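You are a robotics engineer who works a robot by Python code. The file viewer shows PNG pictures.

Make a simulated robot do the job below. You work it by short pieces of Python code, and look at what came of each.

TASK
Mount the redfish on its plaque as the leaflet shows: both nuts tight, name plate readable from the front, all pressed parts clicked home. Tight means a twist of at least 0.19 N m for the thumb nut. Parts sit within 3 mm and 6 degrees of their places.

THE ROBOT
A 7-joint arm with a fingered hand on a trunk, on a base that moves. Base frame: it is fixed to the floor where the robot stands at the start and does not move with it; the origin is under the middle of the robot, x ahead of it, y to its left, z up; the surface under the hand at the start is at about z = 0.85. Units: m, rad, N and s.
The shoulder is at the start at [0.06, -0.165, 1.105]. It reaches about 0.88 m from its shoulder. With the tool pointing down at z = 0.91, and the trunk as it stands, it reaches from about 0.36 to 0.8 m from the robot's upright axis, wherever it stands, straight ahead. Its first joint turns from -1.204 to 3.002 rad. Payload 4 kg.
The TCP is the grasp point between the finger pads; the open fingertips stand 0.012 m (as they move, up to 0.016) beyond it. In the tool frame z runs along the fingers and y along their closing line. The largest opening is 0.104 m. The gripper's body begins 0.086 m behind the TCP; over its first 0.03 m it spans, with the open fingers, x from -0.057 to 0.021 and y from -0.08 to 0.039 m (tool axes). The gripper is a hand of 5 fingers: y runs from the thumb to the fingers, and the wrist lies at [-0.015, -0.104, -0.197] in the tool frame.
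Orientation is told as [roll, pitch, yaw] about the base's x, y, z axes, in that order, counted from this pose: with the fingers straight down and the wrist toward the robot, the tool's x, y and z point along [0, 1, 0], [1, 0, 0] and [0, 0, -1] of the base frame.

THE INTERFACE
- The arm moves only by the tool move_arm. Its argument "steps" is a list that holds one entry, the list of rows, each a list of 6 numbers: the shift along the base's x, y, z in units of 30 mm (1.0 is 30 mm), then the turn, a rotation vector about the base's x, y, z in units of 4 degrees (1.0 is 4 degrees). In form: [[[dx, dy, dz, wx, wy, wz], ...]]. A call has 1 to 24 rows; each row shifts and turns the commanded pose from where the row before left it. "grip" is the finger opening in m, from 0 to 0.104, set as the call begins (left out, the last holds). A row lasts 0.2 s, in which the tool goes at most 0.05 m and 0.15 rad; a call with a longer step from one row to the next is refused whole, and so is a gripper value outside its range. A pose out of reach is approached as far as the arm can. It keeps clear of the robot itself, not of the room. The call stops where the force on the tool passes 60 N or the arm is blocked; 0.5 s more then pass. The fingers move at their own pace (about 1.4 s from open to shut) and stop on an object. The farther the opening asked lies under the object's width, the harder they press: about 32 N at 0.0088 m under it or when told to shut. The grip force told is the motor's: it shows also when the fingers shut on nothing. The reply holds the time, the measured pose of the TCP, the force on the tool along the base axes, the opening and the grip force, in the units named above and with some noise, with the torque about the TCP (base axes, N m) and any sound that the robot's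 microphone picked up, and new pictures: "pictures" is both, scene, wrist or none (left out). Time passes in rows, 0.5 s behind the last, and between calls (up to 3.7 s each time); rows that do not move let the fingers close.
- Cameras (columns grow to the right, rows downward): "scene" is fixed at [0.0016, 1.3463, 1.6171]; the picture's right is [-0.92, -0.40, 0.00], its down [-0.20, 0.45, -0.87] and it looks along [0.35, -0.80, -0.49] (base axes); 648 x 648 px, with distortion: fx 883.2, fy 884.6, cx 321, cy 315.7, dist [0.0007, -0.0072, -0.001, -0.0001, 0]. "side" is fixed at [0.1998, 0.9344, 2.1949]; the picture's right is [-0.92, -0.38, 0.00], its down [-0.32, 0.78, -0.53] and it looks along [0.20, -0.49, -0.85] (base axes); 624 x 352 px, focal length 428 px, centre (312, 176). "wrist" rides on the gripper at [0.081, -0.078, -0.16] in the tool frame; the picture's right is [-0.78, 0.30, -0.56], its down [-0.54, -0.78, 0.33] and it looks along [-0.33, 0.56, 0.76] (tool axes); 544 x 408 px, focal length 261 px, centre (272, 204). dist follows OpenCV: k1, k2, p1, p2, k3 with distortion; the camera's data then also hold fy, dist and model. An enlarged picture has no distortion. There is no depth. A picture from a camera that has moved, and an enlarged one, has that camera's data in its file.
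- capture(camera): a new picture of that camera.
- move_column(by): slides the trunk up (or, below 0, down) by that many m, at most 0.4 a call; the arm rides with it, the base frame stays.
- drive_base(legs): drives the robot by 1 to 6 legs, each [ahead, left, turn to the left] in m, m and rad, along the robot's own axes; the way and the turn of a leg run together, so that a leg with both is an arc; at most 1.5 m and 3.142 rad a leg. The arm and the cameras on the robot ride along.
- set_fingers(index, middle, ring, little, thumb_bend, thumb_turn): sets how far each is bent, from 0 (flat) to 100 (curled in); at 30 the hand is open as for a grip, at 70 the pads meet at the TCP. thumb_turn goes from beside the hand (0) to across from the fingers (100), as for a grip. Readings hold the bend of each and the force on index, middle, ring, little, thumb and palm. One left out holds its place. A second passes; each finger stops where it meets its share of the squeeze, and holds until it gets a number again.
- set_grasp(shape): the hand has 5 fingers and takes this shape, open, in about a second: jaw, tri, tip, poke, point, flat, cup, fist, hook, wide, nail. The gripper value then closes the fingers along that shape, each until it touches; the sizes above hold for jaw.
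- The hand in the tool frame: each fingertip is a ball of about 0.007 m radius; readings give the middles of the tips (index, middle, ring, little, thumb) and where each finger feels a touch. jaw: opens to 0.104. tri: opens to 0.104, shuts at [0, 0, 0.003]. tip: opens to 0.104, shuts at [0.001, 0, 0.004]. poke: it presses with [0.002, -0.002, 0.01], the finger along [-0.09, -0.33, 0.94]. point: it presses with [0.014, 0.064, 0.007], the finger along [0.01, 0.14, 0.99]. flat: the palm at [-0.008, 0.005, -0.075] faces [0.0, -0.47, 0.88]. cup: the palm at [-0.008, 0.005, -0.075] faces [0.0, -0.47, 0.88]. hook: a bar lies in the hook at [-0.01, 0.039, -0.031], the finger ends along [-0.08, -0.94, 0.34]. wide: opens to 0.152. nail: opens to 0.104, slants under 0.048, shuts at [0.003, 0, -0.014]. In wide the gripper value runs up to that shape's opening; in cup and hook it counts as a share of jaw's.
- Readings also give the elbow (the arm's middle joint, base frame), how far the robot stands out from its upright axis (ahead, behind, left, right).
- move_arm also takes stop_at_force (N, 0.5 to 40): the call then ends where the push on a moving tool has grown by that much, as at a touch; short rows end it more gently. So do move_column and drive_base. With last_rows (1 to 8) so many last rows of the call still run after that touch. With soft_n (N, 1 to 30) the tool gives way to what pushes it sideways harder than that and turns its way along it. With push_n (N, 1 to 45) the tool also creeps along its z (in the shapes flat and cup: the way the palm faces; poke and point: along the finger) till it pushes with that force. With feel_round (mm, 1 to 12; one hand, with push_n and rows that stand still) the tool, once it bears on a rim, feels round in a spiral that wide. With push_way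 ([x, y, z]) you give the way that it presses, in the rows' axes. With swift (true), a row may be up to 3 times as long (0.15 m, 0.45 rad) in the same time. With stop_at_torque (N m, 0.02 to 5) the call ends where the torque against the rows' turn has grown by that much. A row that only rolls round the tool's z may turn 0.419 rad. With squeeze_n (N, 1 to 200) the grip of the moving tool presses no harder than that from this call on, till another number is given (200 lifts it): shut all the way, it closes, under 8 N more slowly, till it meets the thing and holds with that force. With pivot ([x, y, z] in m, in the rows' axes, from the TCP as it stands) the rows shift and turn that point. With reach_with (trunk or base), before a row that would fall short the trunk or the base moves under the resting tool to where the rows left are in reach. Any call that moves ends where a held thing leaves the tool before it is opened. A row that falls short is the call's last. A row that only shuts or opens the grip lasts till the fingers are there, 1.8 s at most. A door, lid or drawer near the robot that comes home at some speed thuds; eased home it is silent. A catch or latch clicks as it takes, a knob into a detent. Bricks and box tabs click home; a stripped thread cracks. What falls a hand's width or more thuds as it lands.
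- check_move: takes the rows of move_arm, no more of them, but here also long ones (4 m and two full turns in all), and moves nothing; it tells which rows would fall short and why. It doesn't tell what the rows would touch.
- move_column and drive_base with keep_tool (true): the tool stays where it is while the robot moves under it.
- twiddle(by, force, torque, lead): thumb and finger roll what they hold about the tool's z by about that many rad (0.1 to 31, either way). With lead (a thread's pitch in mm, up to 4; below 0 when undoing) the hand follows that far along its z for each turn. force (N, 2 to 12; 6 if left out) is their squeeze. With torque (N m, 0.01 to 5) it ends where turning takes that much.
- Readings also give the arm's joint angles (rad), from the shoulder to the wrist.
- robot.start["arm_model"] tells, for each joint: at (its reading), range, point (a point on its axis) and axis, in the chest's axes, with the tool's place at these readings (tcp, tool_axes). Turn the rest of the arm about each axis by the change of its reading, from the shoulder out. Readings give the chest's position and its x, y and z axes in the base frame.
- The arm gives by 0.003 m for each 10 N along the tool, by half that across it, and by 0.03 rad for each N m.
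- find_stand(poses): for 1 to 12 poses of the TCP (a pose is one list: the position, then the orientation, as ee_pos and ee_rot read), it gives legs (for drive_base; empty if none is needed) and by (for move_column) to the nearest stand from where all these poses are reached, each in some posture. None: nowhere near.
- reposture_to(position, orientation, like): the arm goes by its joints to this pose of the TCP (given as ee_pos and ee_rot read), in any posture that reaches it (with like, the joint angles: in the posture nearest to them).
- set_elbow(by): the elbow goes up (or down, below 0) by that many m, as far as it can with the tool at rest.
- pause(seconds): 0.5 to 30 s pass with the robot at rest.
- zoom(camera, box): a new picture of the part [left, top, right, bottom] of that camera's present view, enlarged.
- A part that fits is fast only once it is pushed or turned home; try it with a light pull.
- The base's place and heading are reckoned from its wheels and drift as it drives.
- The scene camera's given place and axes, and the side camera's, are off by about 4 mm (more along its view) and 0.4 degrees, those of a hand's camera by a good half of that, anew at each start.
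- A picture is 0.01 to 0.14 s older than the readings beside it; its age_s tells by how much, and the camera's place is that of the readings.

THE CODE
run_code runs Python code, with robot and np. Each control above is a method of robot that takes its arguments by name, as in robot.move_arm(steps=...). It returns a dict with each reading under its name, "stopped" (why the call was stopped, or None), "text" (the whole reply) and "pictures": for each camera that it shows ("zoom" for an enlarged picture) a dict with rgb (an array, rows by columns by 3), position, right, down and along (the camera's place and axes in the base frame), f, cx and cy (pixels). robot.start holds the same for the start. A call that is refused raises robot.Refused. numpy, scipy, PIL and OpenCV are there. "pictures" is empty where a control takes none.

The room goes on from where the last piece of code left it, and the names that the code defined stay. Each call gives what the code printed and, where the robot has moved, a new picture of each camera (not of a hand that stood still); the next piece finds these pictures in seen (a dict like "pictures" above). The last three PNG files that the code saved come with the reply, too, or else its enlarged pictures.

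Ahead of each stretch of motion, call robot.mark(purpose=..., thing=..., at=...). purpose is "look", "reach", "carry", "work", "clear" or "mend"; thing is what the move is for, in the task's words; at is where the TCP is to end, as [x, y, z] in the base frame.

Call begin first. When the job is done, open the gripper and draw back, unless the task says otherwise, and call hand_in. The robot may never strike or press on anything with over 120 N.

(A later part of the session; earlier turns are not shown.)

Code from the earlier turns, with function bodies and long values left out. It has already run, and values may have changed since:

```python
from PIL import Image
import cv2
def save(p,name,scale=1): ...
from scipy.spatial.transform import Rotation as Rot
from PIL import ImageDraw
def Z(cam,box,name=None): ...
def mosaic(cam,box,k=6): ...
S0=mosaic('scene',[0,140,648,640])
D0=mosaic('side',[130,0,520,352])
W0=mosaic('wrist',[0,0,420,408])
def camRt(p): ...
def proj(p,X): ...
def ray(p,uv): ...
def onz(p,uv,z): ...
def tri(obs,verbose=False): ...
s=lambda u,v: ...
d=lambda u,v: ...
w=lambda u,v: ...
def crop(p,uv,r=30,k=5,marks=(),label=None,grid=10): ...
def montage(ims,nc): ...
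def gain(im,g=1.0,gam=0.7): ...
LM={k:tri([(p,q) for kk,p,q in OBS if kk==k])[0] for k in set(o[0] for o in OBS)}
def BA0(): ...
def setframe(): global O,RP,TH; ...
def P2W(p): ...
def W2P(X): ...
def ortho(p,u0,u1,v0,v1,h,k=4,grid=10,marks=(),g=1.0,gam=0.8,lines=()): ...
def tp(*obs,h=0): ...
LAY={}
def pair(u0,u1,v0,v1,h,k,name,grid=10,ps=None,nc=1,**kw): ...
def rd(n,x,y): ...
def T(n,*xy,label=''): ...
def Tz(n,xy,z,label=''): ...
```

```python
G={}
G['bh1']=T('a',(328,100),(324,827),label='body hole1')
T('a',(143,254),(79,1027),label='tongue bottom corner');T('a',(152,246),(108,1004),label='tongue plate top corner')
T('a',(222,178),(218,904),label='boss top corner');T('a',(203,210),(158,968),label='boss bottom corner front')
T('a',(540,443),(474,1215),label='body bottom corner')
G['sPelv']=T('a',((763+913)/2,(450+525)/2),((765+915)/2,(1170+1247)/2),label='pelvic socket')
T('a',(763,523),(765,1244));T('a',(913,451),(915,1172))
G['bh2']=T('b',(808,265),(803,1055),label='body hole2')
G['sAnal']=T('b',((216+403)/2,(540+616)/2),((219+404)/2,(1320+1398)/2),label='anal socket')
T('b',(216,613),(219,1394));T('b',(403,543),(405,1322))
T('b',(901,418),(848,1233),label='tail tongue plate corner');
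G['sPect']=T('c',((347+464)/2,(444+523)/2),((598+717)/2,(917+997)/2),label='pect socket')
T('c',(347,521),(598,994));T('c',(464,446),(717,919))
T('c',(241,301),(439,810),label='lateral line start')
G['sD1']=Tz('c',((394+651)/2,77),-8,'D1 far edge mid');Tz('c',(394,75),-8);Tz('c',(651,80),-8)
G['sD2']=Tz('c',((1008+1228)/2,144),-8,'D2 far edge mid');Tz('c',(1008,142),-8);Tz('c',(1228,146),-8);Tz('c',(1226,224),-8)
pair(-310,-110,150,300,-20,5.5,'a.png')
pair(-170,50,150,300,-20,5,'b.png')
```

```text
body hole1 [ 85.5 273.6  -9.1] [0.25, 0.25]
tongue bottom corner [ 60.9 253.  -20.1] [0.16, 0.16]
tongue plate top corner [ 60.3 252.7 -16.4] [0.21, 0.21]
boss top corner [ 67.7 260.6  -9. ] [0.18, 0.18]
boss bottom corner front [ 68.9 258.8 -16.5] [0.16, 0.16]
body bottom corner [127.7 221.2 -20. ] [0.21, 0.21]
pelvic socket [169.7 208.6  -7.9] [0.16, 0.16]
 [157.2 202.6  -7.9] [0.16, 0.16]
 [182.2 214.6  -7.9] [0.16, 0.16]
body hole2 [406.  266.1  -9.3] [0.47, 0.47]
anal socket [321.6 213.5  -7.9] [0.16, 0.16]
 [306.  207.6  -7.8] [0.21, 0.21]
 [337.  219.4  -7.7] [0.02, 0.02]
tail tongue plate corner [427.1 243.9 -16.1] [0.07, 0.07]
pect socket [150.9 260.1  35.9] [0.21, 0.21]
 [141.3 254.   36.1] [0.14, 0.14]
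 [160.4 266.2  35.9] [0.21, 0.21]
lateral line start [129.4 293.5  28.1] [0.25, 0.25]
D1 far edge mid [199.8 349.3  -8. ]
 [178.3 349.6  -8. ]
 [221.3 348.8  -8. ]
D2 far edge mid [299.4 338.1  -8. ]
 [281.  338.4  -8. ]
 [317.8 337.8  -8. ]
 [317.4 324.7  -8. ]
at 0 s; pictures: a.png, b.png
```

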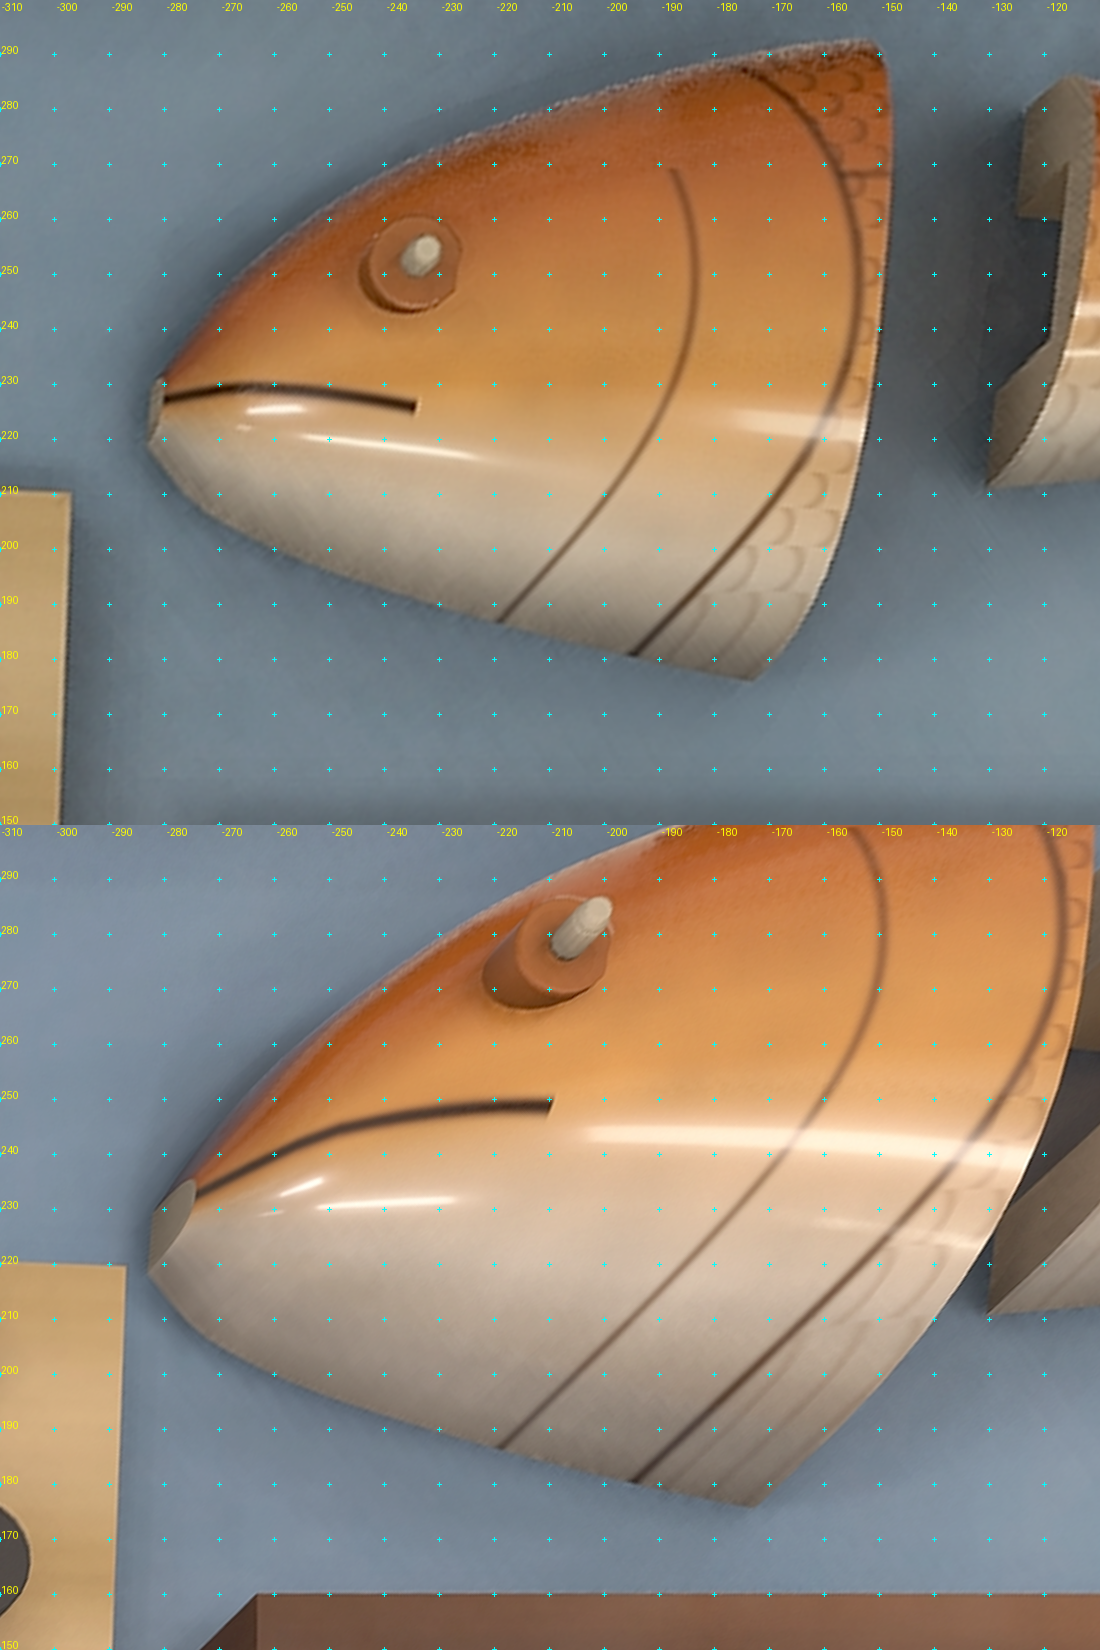

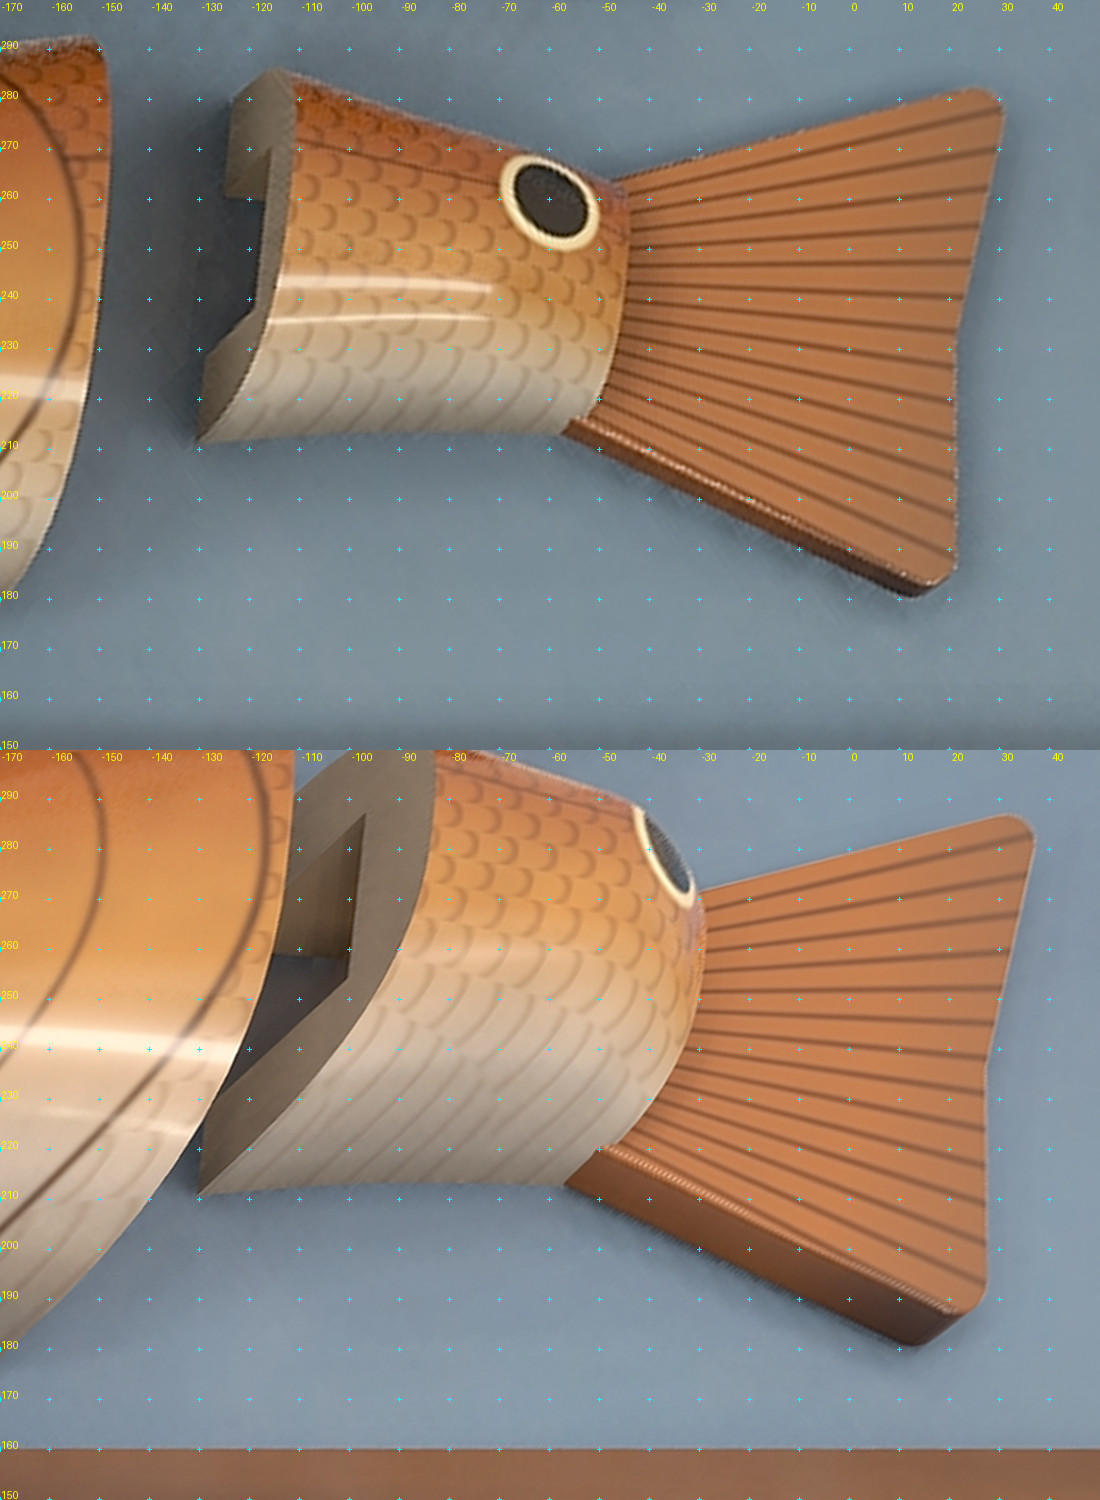

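```python
T('a',(753,681),(755,1507),label='head rear-front corner');T('a',(147,443),(148,1270),label='snout front corner')
T('a',(427,247),(599,908),label='eye pin top');T('a',(415,262),(563,945),label='eye seat');T('a',(416,406),(551,1107),label='mouth end')
T('a',(888,174),(1093,845),label='?')
T('b',(197,442),(198,1194),label='tail front corner');T('b',(271,149),(365,814),label='cavity far top');T('b',(255,309),(348,977),label='cavity near top');Tz('b',(225,197),-20,'cavity far bottom');Tz('b',(231,96),-20,'tail far corner')
T('b',(563,432),(565,1183),label='peduncle end front');T('b',(957,335),(986,1070),label='fin notch')
pair(-490,-310,-130,-10,-6,6,'a.png',ps=[D0,S0])
pair(-490,-310,-10,210,-6,4,'b.png',ps=[D0,S0],nc=2)
pair(-490,-310,-130,210,-6,4,'c.png',ps=[W0])
```

```text
head rear-front corner [-173.   176.   -19.8] [0.19, 0.19]
snout front corner [-283.1  219.3  -20.1] [0.19, 0.19]
eye pin top [-246.6  236.7   20. ] [0.15, 0.15]
eye seat [-246.9  236.5   14.8] [0.07, 0.07]
mouth end [-245.5  212.3   11.6] [0.25, 0.25]
? [-164.7  247.3   21.6] [2.18, 2.18]
tail front corner [-130.4  211.5  -20.1] [0.22, 0.22]
cavity far top [-126.   259.6    2.8] [0.03, 0.03]
cavity near top [-129.   228.2    2.6] [0.01, 0.01]
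cavity far bottom [-125.   260.6  -20. ]
tail far corner [-123.8  280.8  -20. ]
peduncle end front [-57.4 213.4 -19.8] [0.2, 0.2]
fin notch [ 18.7 230.  -14.3] [0.63, 0.63]
at 0 s; pictures: a.png, b.png, c.png
```

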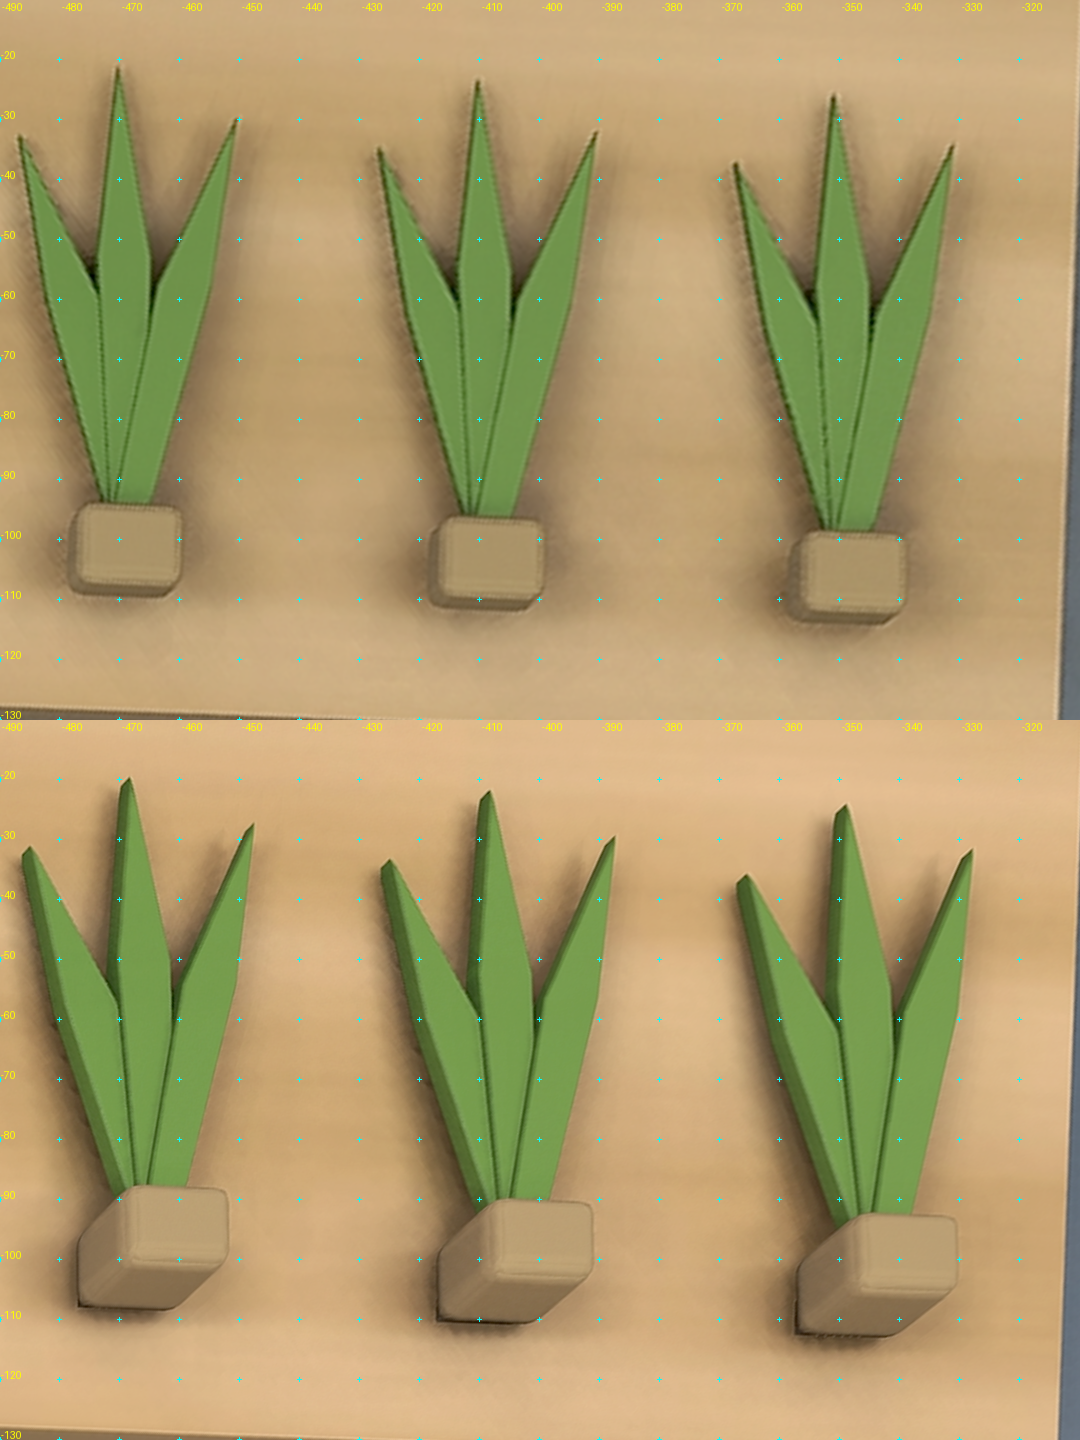

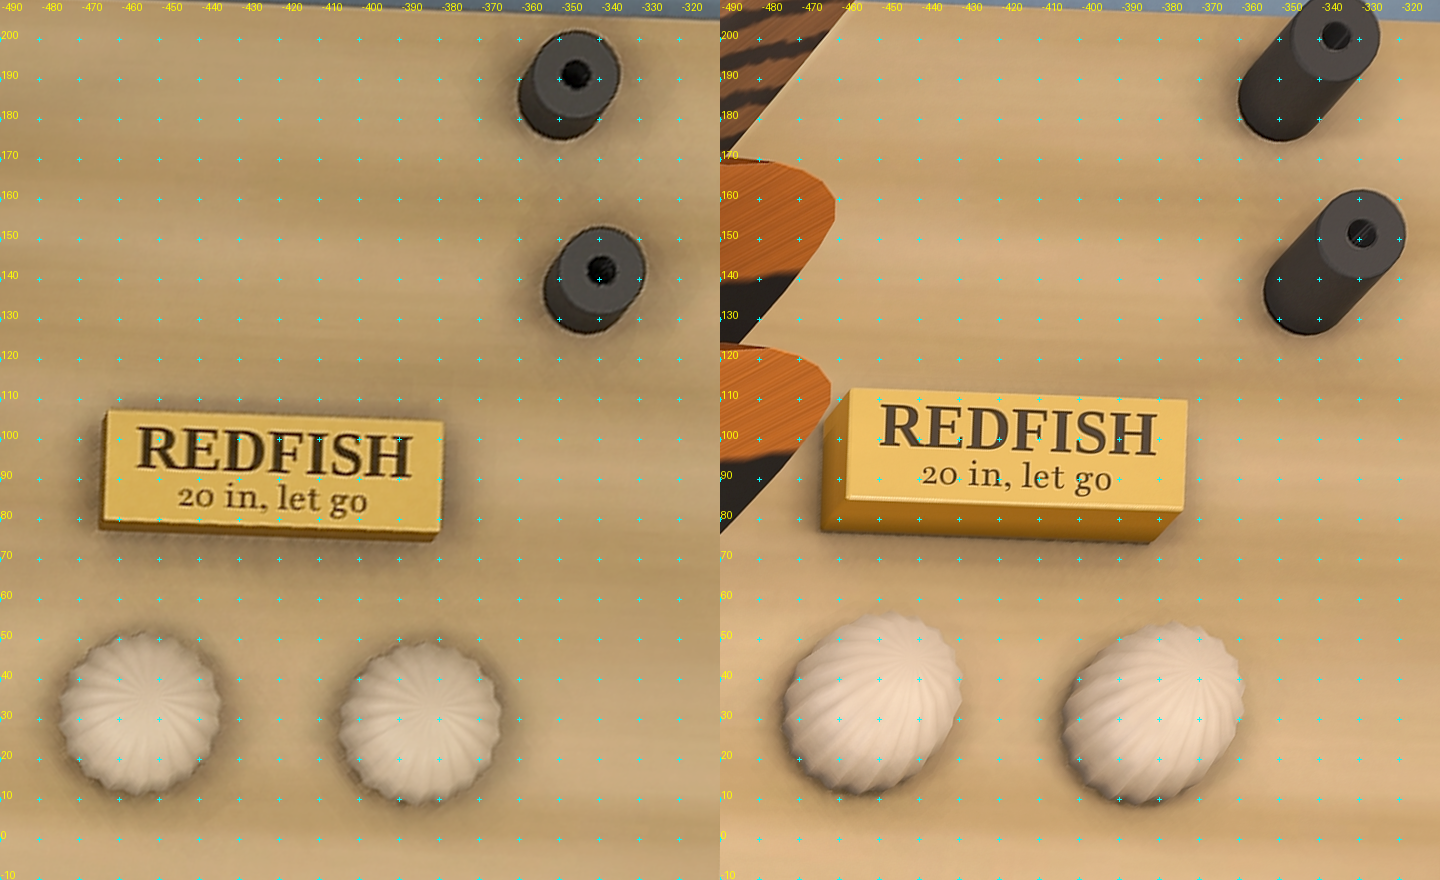

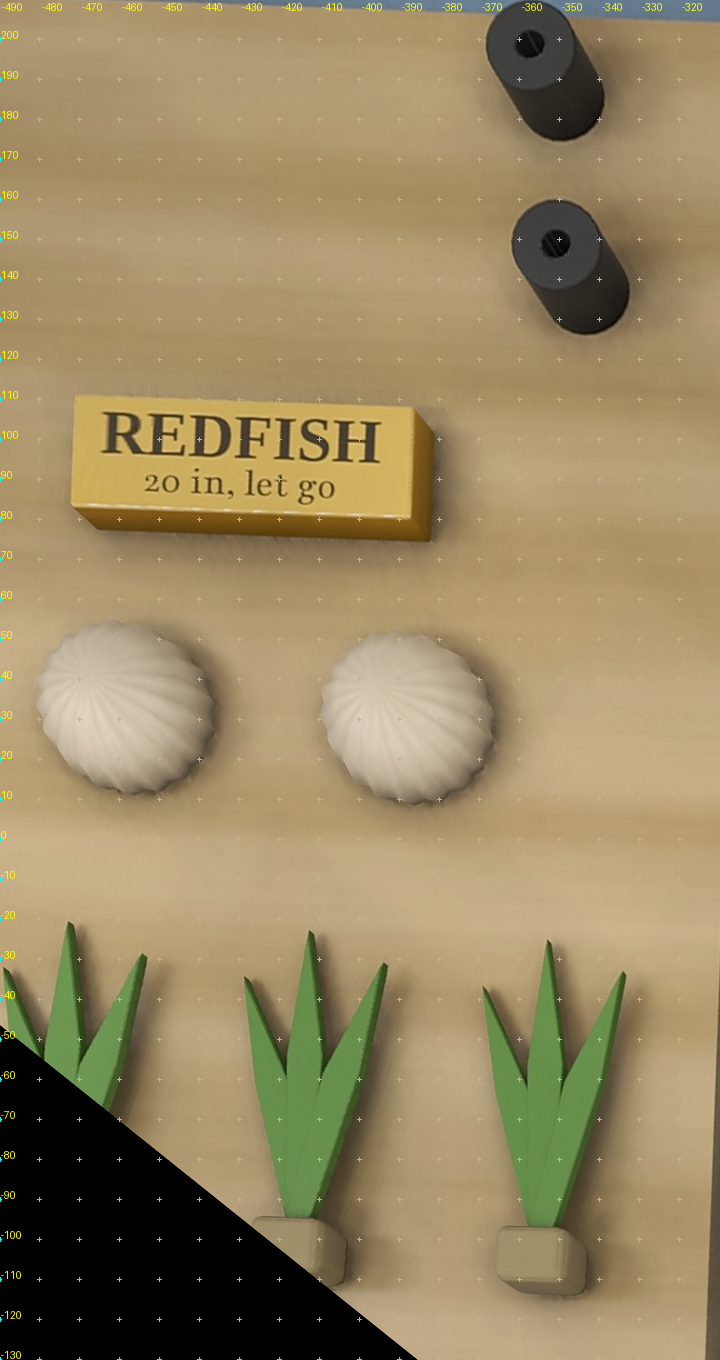

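```python
G['gr3']=T('a',((76+181)/2,(504+587)/2),((127+228)/2,(1186+1266)/2),label='grass L')
G['gr2']=T('a',((439+544)/2,(517+600)/2),((491+594)/2,(1200+1280)/2),label='grass M')
G['gr1']=T('a',((801+906)/2,(531+614)/2),((855+958)/2,(1214+1294)/2),label='grass R')
T('a',(118,66),(129,777),label='tipL');T('a',(478,79),(489,790),label='tipM');T('a',(834,93),(846,804),label='tipR')
G['sp1']=T('b',(576,74),(1336,35),label='spacer far');G['sp2']=T('b',(602,270),(1362,233),label='spacer near')
n=[T('b',(107,410),(850,388)),T('b',(444,422),(1188,401)),T('b',(440,531),(1184,511)),T('b',(103,519),(846,498))]
G['np']=np.mean(n,0);print('plate',G['np'],np.degrees(np.arctan2((n[1]+n[2]-n[0]-n[3])[1],(n[1]+n[2]-n[0]-n[3])[0])))
T('b',(99,530),(821,531),label='plate bottom')
T('b',(148,700),(903,659),label='shell L top');T('b',(431,710),(1190,671),label='shell R top')
pair(310,510,-30,170,-6,3.7,'a.png',nc=2)
pair(310,510,-150,10,-6,3.7,'b.png',nc=2,ps=[S0,W0])
save(montage([ortho(W0,-255,-170,-125,-85,0,k=12),ortho(W0,-40,45,-135,-95,0,k=12),ortho(S0,110,195,-130,-90,0,k=12)],1),'c.png')
```

```text
grass L [-470.8 -103.5    6.7] [0.14, 0.14]
grass M [-410.9 -105.6    6.5] [0.16, 0.16]
grass R [-351.1 -107.9    6.4] [0.12, 0.12]
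tipL [-470.8  -21.8   -3.2] [0.07, 0.07]
tipM [-410.9  -23.9   -3.3] [0.04, 0.04]
tipR [-351.7  -26.2   -3.2] [0.06, 0.06]
spacer far [-349.8  185.6    8.1] [0.11, 0.11]
spacer near [-343.3  137.2    8. ] [0.13, 0.13]
 [-464.8  104.3    2.8] [0.16, 0.16]
 [-381.   101.4    2.5] [0.18, 0.18]
 [-382.    74.3    2.4] [0.23, 0.23]
 [-465.8   77.2    2.7] [0.2, 0.2]
plate [-423.3881   89.315     2.6264] -1.9838357186161082
plate bottom [-465.1   77.2   -5.8] [0.26, 0.26]
shell L top [-456.4   31.     9. ] [0.64, 0.64]
shell R top [-386.2   28.4    9. ] [0.34, 0.34]
at 0 s; pictures: a.png, b.png, c.png
```

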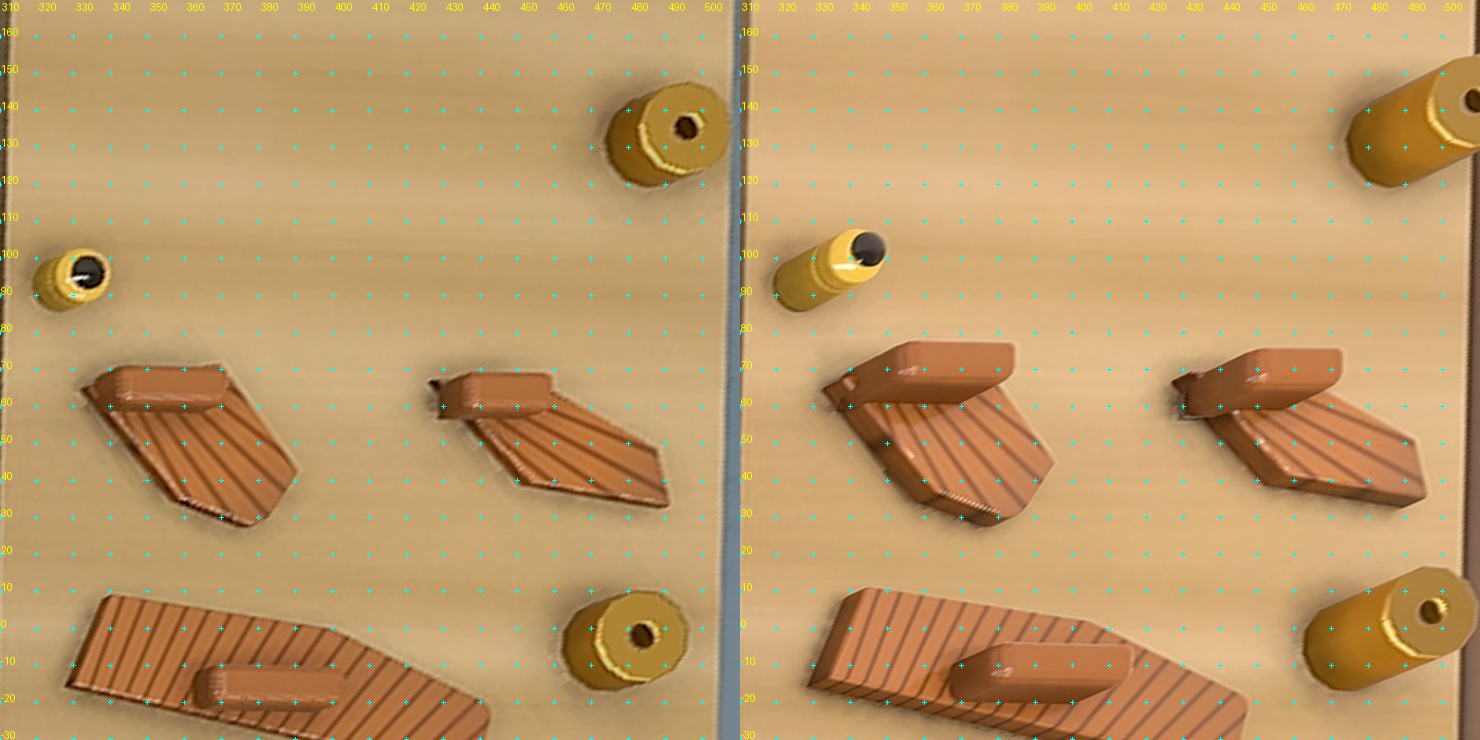

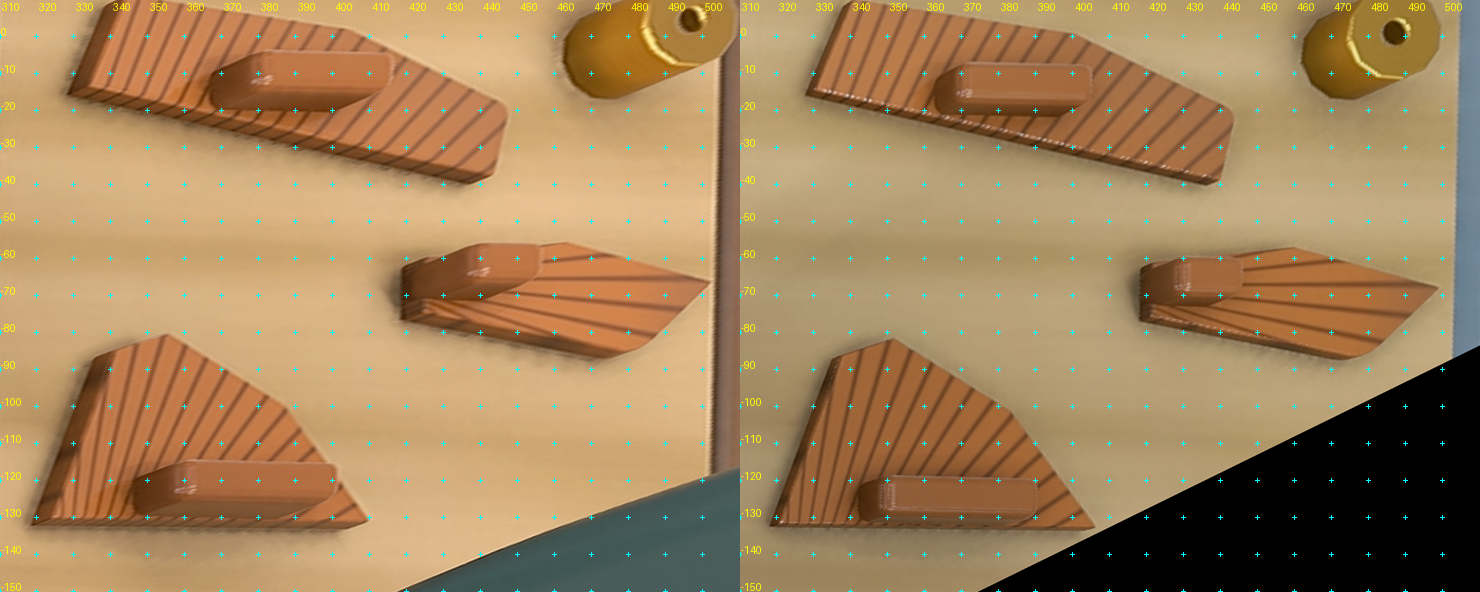

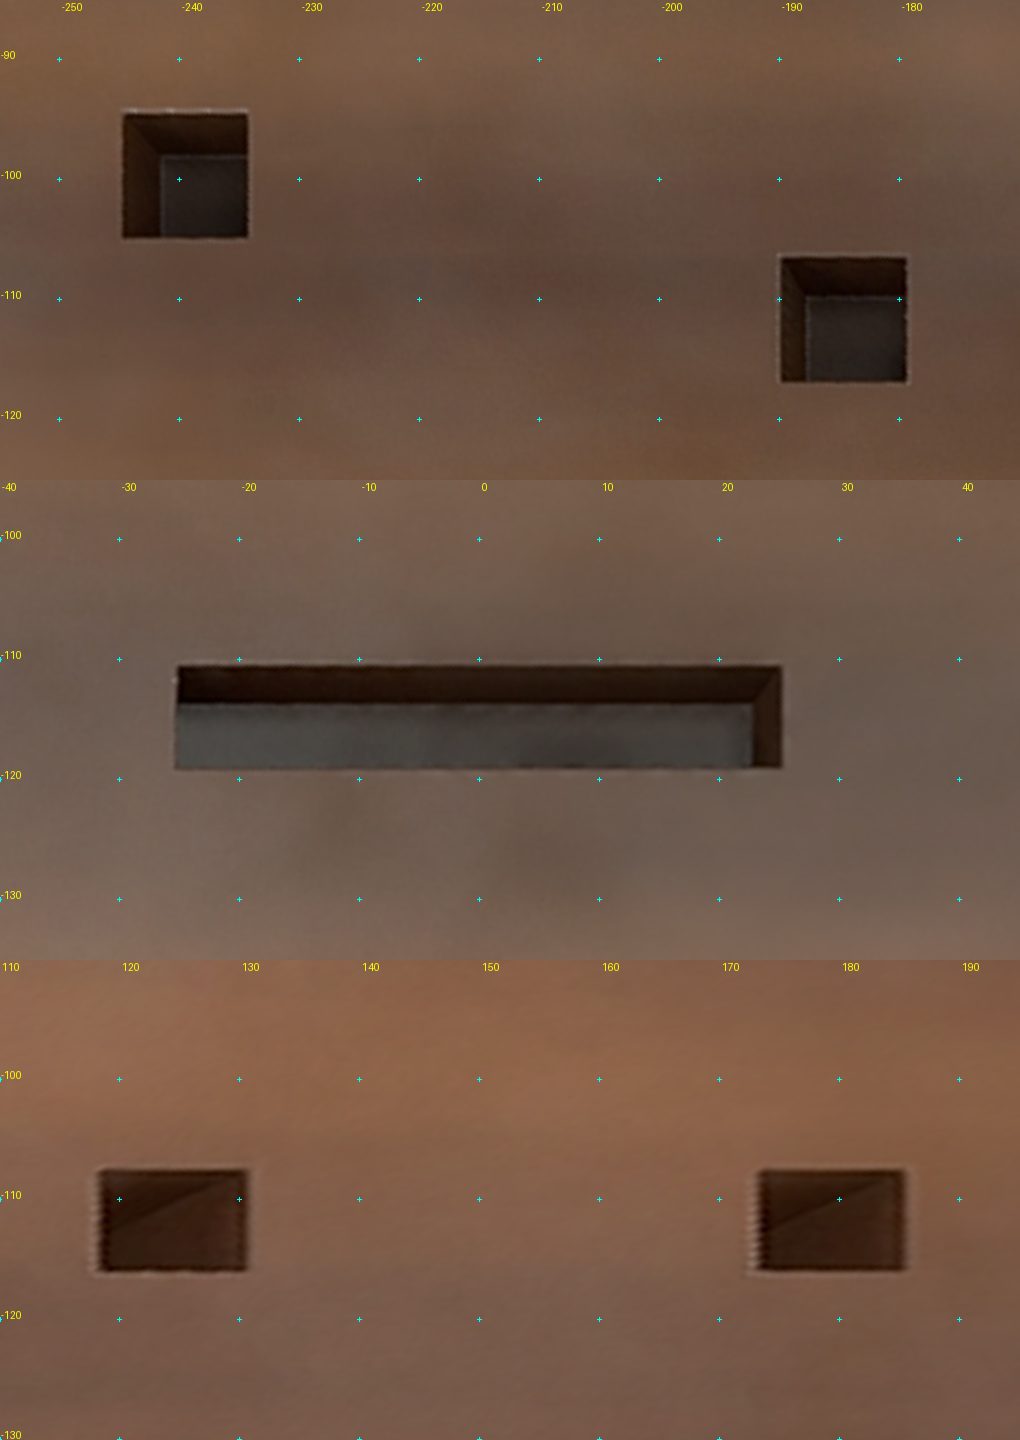

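```python
AM=robot.start['arm_model']
Q0=np.array(AM['at']);JP=np.array(AM['point']);JA=np.array(AM['axis']);JA/=np.linalg.norm(JA,axis=1)[:,None];RNG=np.array(AM['range'])
TCP0=np.array(AM['tcp']);TA0=np.array(AM['tool_axes']).T
R0=np.array([[0,1,0],[1,0,0],[0,0,-1.]]).T
def rv(a,t):
    K=np.array([[0,-a[2],a[1]],[a[2],0,-a[0]],[-a[1],a[0],0]]);return np.eye(3)+np.sin(t)*K+(1-np.cos(t))*K@K
def fk(q):
    R=np.eye(3);t=np.zeros(3);ps=[];ax=[]
    for i in range(7):
        ps.append(R@JP[i]+t);ax.append(R@JA[i])
        Ri=rv(JA[i],q[i]-Q0[i]); t=t+R@(JP[i]-Ri@JP[i]); R=R@Ri
    return R@TCP0+t,R@TA0,np.array(ps),np.array(ax)
def Rtool(rpy): return Rot.from_euler('xyz',rpy).as_matrix()@R0
def rpy(R): return Rot.from_matrix(R@R0.T).as_euler('xyz')
def ik(p,R,q,n=60,ns=0.15):
    q=q.copy();mid=RNG.mean(1);half=(RNG[:,1]-RNG[:,0])/2
    for it in range(n):
        P,Rr,ps,ax=fk(q)
        e=np.concatenate([p-P,0.3*Rot.from_matrix(R@Rr.T).as_rotvec()])
        J=np.vstack([np.cross(ax,P-ps).T,0.3*ax.T])
        Ji=J.T@np.linalg.inv(J@J.T+1e-4*np.eye(6))
        x=(q-mid)/half; g=-x**5/half
        dq=Ji@e+(ns*(np.eye(7)-Ji@J)@g if it<n-8 else 0)
        dq*=min(1,0.3/max(1e-9,np.abs(dq).max()))
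        q=np.clip(q+dq,RNG[:,0],RNG[:,1])
    return q,np.linalg.norm(e)
print(fk(np.array(robot.start['joint angles']))[0])
TASK=[('grL',-471,-103,5,90),('grR',-351,-108,5,90),('g1',125,-112,12,90),('g3',234,-112,12,90),('np',-423,89,4,0),('slot',0,-115,10,0),
('shL',-456,31,4,45),('h1',-240,-100,10,45),('sp1',-350,186,5,30),('st1',-178,20,60,30),('st2',143,20,60,0),('body',235,270,-8,0),('bodyP',-25,20,70,0),
('nutF',484,131,5,-20),('nutN',474,-5,5,-20),('head',-205,228,-8,0),('headP',-165,20,50,0),('tail',-90,240,-8,0),('tailP',145,20,50,0),
('D1+',366,-125,8,90),('D2+',382,-15,8,90),('pel+',442,64,8,90),('pect+',430,-66,8,90),('D1P+',-65,90,55,90),('anP+',58,-35,55,90),('pelP+',-92,-43,55,90),
('D1-',366,-125,8,-90),('D2-',382,-15,8,-90),('pel-',442,64,8,-90),('pect-',430,-66,8,-90),('D1P-',-65,90,55,-90),('anP-',58,-35,55,-90),('pelP-',-92,-43,55,-90),('eye',327,93,5,0),('eyeP',-210,25,80,0)]
def evalstand(us,vs,hd,dz,verbose=True):
    # us,vs: shoulder in plaque frame; hd heading rel. to plaque V (deg)
    a=TH+np.radians(hd);Rb=rv([0,0,1],a);b=P2W([us,vs,0])-Rb@np.array([0.0585,-0.165,0]);b[2]=1.105+dz
    q0,_=ik(np.array([0.45,-0.15,-0.25]),R0,Q0,100)
    out=[]
    for nm,u,v,z,y in TASK:
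        p=Rb.T@(P2W([u,v,z])-b);R=Rb.T@Rtool([0,0,TH+np.radians(y)])
        q,e=ik(p,R,q0,70);m=np.minimum(q-RNG[:,0],RNG[:,1]-q)
        out.append((nm,e,m.min(),q,p))
        if verbose: print('%6s e=%.3f m=%.2f j%d'%(nm,e,m.min(),m.argmin()+1),np.round(q,2),np.round(p,2),'elbow',np.round(fk(q)[2][3],2))
    return b,a,out
b,a,out=evalstand(60,-380,20,0.17);print(b,a)
```

```text
[0.2164 0.2233 0.0781]
   grL e=0.000 m=0.06 j7 [ 1.36 -0.   -1.93  1.27 -1.8   0.53 -2.94] [ 0.5   0.24 -0.4 ] elbow [ 0.39 -0.14 -0.08]
   grR e=0.000 m=0.38 j7 [ 1.47  0.3  -2.08  1.7  -2.1   0.45 -2.62] [ 0.45  0.13 -0.4 ] elbow [ 0.39 -0.25 -0.04]
    g1 e=0.456 m=0.00 j7 [ 1.97  1.68 -2.56  1.93 -1.09  0.74 -3.  ] [ 0.29 -0.32 -0.39] elbow [ 0.04 -0.5  -0.02]
    g3 e=0.495 m=0.00 j7 [ 2.66  2.29 -2.54  1.68 -1.55  1.58 -3.  ] [ 0.25 -0.42 -0.39] elbow [-0.03 -0.43 -0.2 ]
    np e=0.000 m=0.23 j2 [ 1.3  -0.17 -1.85  0.76 -2.29  1.15 -1.54] [ 0.66  0.13 -0.4 ] elbow [ 0.38 -0.09 -0.09]
  slot e=0.063 m=0.00 j5 [ 1.1   1.17 -2.01  2.47 -2.86  1.46 -1.15] [ 0.33 -0.2  -0.4 ] elbow [ 0.19 -0.47 -0.08]
   shL e=0.000 m=0.39 j2 [ 1.3  -0.01 -1.83  1.05 -2.26  0.78 -2.13] [ 0.62  0.18 -0.4 ] elbow [ 0.38 -0.14 -0.09]
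    h1 e=0.000 m=0.10 j5 [ 1.14  0.62 -1.78  2.1  -2.76  1.15 -1.81] [ 0.42  0.02 -0.4 ] elbow [ 0.32 -0.35 -0.12]
   sp1 e=0.000 m=0.51 j2 [ 1.31  0.11 -1.78  0.76 -2.06  0.69 -2.34] [ 0.73  0.03 -0.4 ] elbow [ 0.39 -0.18 -0.09]
   st1 e=0.000 m=0.33 j5 [ 1.28  0.81 -1.7   2.   -2.53  1.09 -1.85] [ 0.52 -0.08 -0.35] elbow [ 0.3  -0.4  -0.07]
   st2 e=0.000 m=0.27 j5 [ 1.06  1.63 -1.61  2.17 -2.59  0.85 -1.76] [ 0.41 -0.38 -0.35] elbow [ 0.06 -0.51 -0.  ]
  body e=0.000 m=0.13 j7 [ 1.14  1.05 -1.62  0.86 -1.63  0.48 -2.87] [ 0.61 -0.55 -0.41] elbow [ 0.23 -0.45 -0.08]
 bodyP e=0.000 m=0.26 j5 [ 1.22  1.15 -1.66  2.21 -2.6   1.31 -1.52] [ 0.46 -0.22 -0.34] elbow [ 0.2  -0.47 -0.06]
  nutF e=0.009 m=0.00 j7 [ 0.75  1.47 -1.41  0.93 -1.28  0.36 -3.  ] [ 0.39 -0.74 -0.4 ] elbow [ 0.1  -0.5  -0.04]
  nutN e=0.000 m=0.69 j5 [ 0.86  1.81 -1.8   1.46 -2.17  0.11 -2.05] [ 0.27 -0.68 -0.4 ] elbow [ 0.01 -0.5   0.04]
  head e=0.000 m=0.57 j5 [ 1.31  0.35 -1.81  0.97 -2.3   0.91 -1.77] [ 0.72 -0.12 -0.41] elbow [ 0.37 -0.26 -0.09]
 headP e=0.000 m=0.34 j5 [ 1.39  0.67 -1.87  1.98 -2.52  1.41 -1.26] [ 0.51 -0.09 -0.36] elbow [ 0.33 -0.36 -0.05]
  tail e=0.000 m=0.53 j5 [ 1.28  0.64 -1.76  1.15 -2.33  0.84 -1.85] [ 0.69 -0.24 -0.41] elbow [ 0.33 -0.35 -0.08]
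 tailP e=0.000 m=0.24 j5 [ 1.04  1.62 -1.61  2.15 -2.63  0.83 -1.74] [ 0.41 -0.38 -0.36] elbow [ 0.06 -0.51 -0.  ]
   D1+ e=0.623 m=0.00 j7 [ 2.77  2.18 -2.48  1.12 -1.57  1.74 -3.  ] [ 0.19 -0.54 -0.4 ] elbow [ 0.01 -0.45 -0.18]
   D2+ e=1.305 m=0.00 j1 [-1.15 -0.4  -2.5   0.03 -0.19  2.01 -2.94] [ 0.29 -0.59 -0.4 ] elbow [-0.23 -0.02 -0.11]
  pel+ e=0.782 m=0.00 j7 [ 1.    1.18 -2.26  0.36  0.18  1.48 -3.  ] [ 0.35 -0.68 -0.4 ] elbow [ 0.17 -0.47 -0.09]
 pect+ e=0.811 m=0.00 j4 [ 0.67  0.88 -2.56  0.03  0.22  1.87 -3.  ] [ 0.23 -0.62 -0.4 ] elbow [ 0.18 -0.42 -0.19]
  D1P+ e=0.324 m=0.00 j7 [ 0.82  0.86 -0.84  1.43 -1.54  1.19 -3.  ] [ 0.54 -0.21 -0.35] elbow [ 0.24 -0.41 -0.15]
  anP+ e=0.368 m=0.00 j7 [ 0.71  1.43 -1.09  1.88 -1.2   0.85 -3.  ] [ 0.38 -0.28 -0.35] elbow [ 0.11 -0.5  -0.04]
 pelP+ e=0.191 m=0.00 j7 [ 1.24  1.14 -1.66  2.   -1.57  0.68 -3.  ] [ 0.43 -0.14 -0.35] elbow [ 0.21 -0.47 -0.05]
   D1- e=0.000 m=0.44 j4 [ 0.77  1.81 -1.66  2.07 -2.38  1.24 -0.54] [ 0.19 -0.54 -0.4 ] elbow [ 0.02 -0.5   0.04]
   D2- e=0.000 m=0.62 j5 [ 0.95  1.62 -1.62  1.73 -2.24  1.3  -0.81] [ 0.29 -0.59 -0.4 ] elbow [ 0.06 -0.51 -0.  ]
  pel- e=0.000 m=0.72 j5 [ 1.06  1.47 -1.64  1.31 -2.15  1.21 -1.09] [ 0.35 -0.68 -0.4 ] elbow [ 0.11 -0.5  -0.03]
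 pect- e=0.000 m=0.59 j5 [ 0.87  1.76 -1.66  1.78 -2.27  1.15 -0.8 ] [ 0.23 -0.62 -0.4 ] elbow [ 0.02 -0.5   0.03]
  D1P- e=0.000 m=0.27 j6 [ 1.54  0.51 -2.01  1.39 -1.72  1.74 -0.31] [ 0.54 -0.21 -0.35] elbow [ 0.36 -0.31 -0.02]
  anP- e=0.000 m=0.20 j6 [ 1.51  0.97 -2.    2.04 -1.89  1.81 -0.08] [ 0.38 -0.28 -0.35] elbow [ 0.27 -0.43 -0.02]
 pelP- e=0.000 m=0.30 j6 [ 1.61  0.47 -2.11  1.81 -1.58  1.7   0.12] [ 0.43 -0.14 -0.35] elbow [ 0.37 -0.3   0.  ]
   eye e=0.000 m=0.51 j7 [ 0.91  1.61 -1.59  1.52 -1.98  0.29 -2.49] [ 0.41 -0.58 -0.4 ] elbow [ 0.06 -0.51 -0.  ]
  eyeP e=0.000 m=0.47 j5 [ 1.5   0.54 -1.89  1.91 -2.39  1.43 -1.24] [ 0.53 -0.05 -0.33] elbow [ 0.36 -0.32 -0.03]
[-0.0822  0.3415  1.275 ] 0.11391421086281209
at 0 s; pictures: none, as the robot has not moved
```

```python
def pose(u,v,z,y): return list(P2W([u,v,z]))+[0,0,TH+np.radians(y)]
def fl(x): return [float(a) for a in x]
TK={t[0]:t[1:] for t in TASK}
for grp in [['grL','grR','g1','g3'],['grL','g3','np','slot','shL','h1','sp1','st1','st2'],['grL','g3','np','slot','sp1','body','nutF','head','D1-','pel-','pelP-'],['body','nutF','head','D1-','pel-','pelP-','st1','st2']]:
    r=robot.find_stand(poses=[fl(pose(*TK[g])) for g in grp]);print(grp,r['text'])
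def rows_between(p0,R0_,p1,R1,n=1):
    d=(np.array(p1)-p0)/n/0.03; w_=Rot.from_matrix(R1@R0_.T).as_rotvec()/n/np.radians(4)
    return [fl(np.concatenate([d,w_]))]*n
p0=np.array(robot.start['ee_pos']);Rc=Rtool(robot.start['ee_rot'])
seq=[(288,403,100,0),(288,403,-8,0),(288,403,90,0),(-17,20,90,0),(-17,20,10,0),(-17,20,90,0),(125,-112,60,90),(234,-112,12,90)]
rows=[]
for s_ in seq:
    p1=P2W(s_[:3]);R1=Rtool([0,0,TH+np.radians(s_[3])]);rows+=rows_between(p0,Rc,p1,R1);p0,Rc=p1,R1
r=robot.check_move(steps=[rows]);print(r)
```

```text
['grL', 'grR', 'g1', 'g3'] legs: [[0.0, 0.3, 0.0]]
by: 0.0
['grL', 'g3', 'np', 'slot', 'shL', 'h1', 'sp1', 'st1', 'st2'] legs: [[0.075, 0.45, 0.0]]
by: 0.2
['grL', 'g3', 'np', 'slot', 'sp1', 'body', 'nutF', 'head', 'D1-', 'pel-', 'pelP-'] legs: [[0.225, 0.3, 0.0]]
by: 0.2
['body', 'nutF', 'head', 'D1-', 'pel-', 'pelP-', 'st1', 'st2'] legs: [[0.0, 0.3, 0.0]]
by: -0.1
{'stopped': None, 'text': 'would fall short: row 7, 8 (row 7: joint 4 at its end (1 is at the shoulder); short by 0.062 m and 0.489 rad; the last pose is in reach with the trunk moved by 0.2 m; with reach_with the robot looks for a place from which the rows are in reach)\nfingertips at the last pose, as now bent (base frame): [[0.221, 0.01, 0.878], [0.238, 0.007, 0.877], [0.255, 0.003, 0.881], [0.269, -0.003, 0.9], [0.2, -0.105, 0.879]]', 'would fall short': 'row 7, 8 (row 7: joint 4 at its end (1 is at the shoulder); short by 0.062 m and 0.489 rad; the last pose is in reach with the trunk moved by 0.2 m; with reach_with the robot looks for a place from which the rows are in reach)', 'fingertips at the last pose, as now bent (base frame)': [[0.221, 0.01, 0.878], [0.238, 0.007, 0.877], [0.255, 0.003, 0.881], [0.269, -0.003, 0.9], [0.2, -0.105, 0.879]], 'pictures': {}}
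at 0 s; pictures: scene, wrist, side
```

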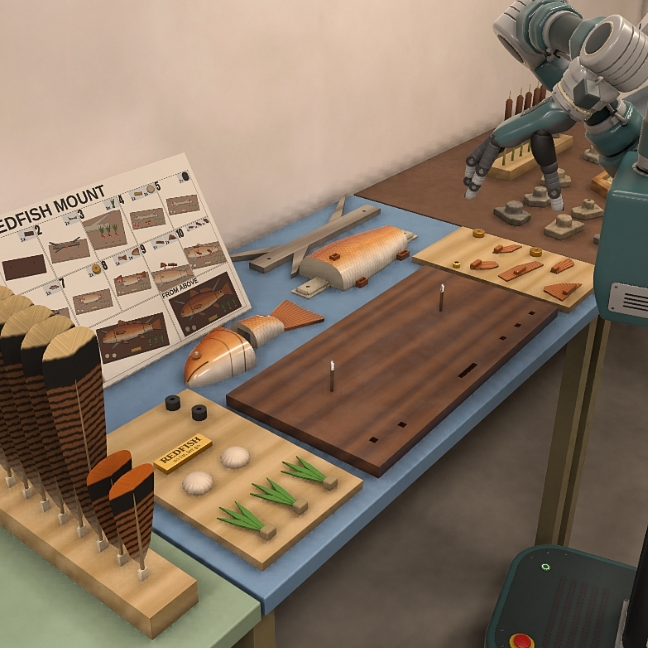

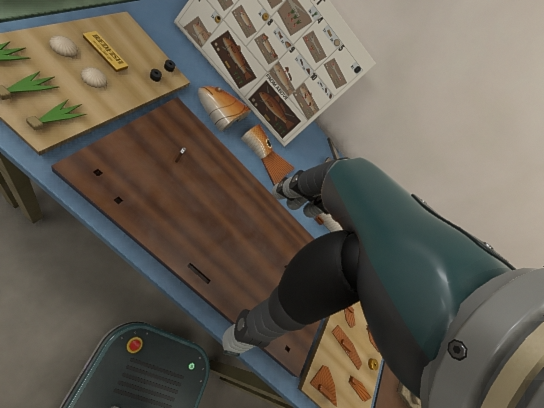

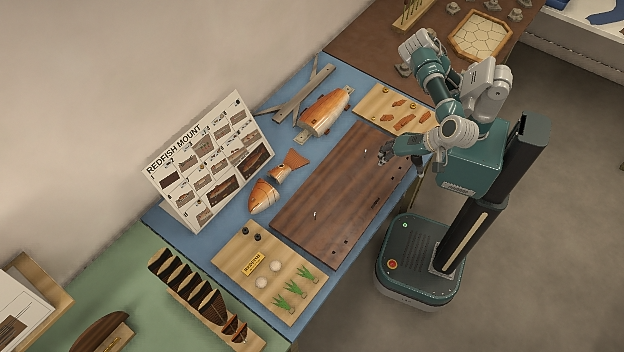

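```python
def standT(us,vs,hd,dz):
    a=TH+np.radians(hd);Rb=rv([0,0,1],a);b=P2W([us,vs,0])-Rb@np.array([0.0585,-0.165,0]);b[2]=1.105+dz
    return b,Rb
def emu(stand,seq,pre=True):
    b,Rb=standT(*stand);c=np.array(robot.start['chest position'])
    p0=np.array(robot.start['ee_pos']);Rc=Rtool(robot.start['ee_rot']);rows=[]
    L=[(np.array([0.45,0.0,1.0]),R0)]
    for s_ in seq:
        R1=Rtool([0,0,TH+np.radians(s_[3])])
        if len(s_)>4: R1=rv(RP[:,0],np.radians(s_[4]))@R1
        L.append((Rb.T@(P2W(s_[:3])-b)+c,Rb.T@R1))
    for p1,R1 in L:
        rows+=rows_between(p0,Rc,p1,R1);p0,Rc=p1,R1
    try: r=robot.check_move(steps=[rows]); return r['text'].split('\n')[0][:260]
    except robot.Refused as e: return str(e)
gseq=[(-471,-103,60,90),(-471,-103,5,90),(-471,-103,60,90),(234,-112,60,90),(234,-112,10,90),(125,-112,10,90),(-351,-108,50,90)]
for st in [(60,-380,20,0.17),(150,-380,13.5,0.1),(150,-380,13.5,0.2),(150,-330,13.5,0.2),(200,-300,13.5,0.2),(150,-450,13.5,0.0),(150,-380,0,0.1),(150,-380,-15,0.1),(150,-380,30,0.1)]:
    print(st,emu(st,gseq))
```

```text
(60, -380, 20, 0.17) would fall short: row 5, 6, 7, 8 (row 5: joint 3, 7 at its end (1 is at the shoulder); short by 0.336 m and 0.0 rad; another posture of the arm reaches the last pose; with reach_with the robot looks for a place from which the rows are in reach)
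(150, -380, 13.5, 0.1) would fall short: row 2, 3, 4, 5, 6, 7, 8 (row 2: joint 7 at its end (1 is at the shoulder); short by 0.013 m and 0.052 rad; another posture of the arm reaches the last pose; with reach_with the robot looks for a place from which the rows are in reach)
(150, -380, 13.5, 0.2) would fall short: row 2, 3, 4, 5, 6, 7, 8 (row 2: joint 7 at its end (1 is at the shoulder); short by 0.02 m and 0.052 rad; another posture of the arm reaches the last pose; with reach_with the robot looks for a place from which the rows are in reach)
(150, -330, 13.5, 0.2) would fall short: row 5, 6, 7, 8 (row 5: joint 3, 7 at its end (1 is at the shoulder); short by 0.191 m and 0.0 rad; another posture of the arm reaches the last pose; with reach_with the robot looks for a place from which the rows are in reach)
(200, -300, 13.5, 0.2) would fall short: row 2, 3, 4, 5, 6, 7 (row 2: joint 2 at its end (1 is at the shoulder); short by 0.039 m and 0.105 rad; another posture of the arm reaches the last pose; with reach_with the robot looks for a place from which the rows are in reach)
(150, -450, 13.5, 0.0) would fall short: row 2, 3, 4, 5, 6, 7, 8 (row 2: joint 7 at its end (1 is at the shoulder); short by 0.046 m and 0.157 rad; another posture of the arm reaches the last pose; with reach_with the robot looks for a place from which the rows are in reach)
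(150, -380, 0, 0.1) would fall short: row 2, 3, 4, 5, 6, 7, 8 (row 2: joint 2 at its end (1 is at the shoulder); short by 0.045 m and 0.14 rad; another posture of the arm reaches the last pose; with reach_with the robot looks for a place from which the rows are in reach)
(150, -380, -15, 0.1) would fall short: row 2, 3, 4, 5, 6, 7, 8 (row 2: joint 2 at its end (1 is at the shoulder); short by 0.141 m and 0.419 rad; another posture of the arm reaches the last pose; with reach_with the robot looks for a place from which the rows are in reach)
(150, -380, 30, 0.1) would fall short: row 2, 3, 4, 5, 6, 7, 8 (row 2: joint 7 at its end (1 is at the shoulder); short by 0.012 m and 0.035 rad; another posture of the arm reaches the last pose; with reach_with the robot looks for a place from which the rows are in reach)
at 0 s; pictures: scene, wrist, side
```

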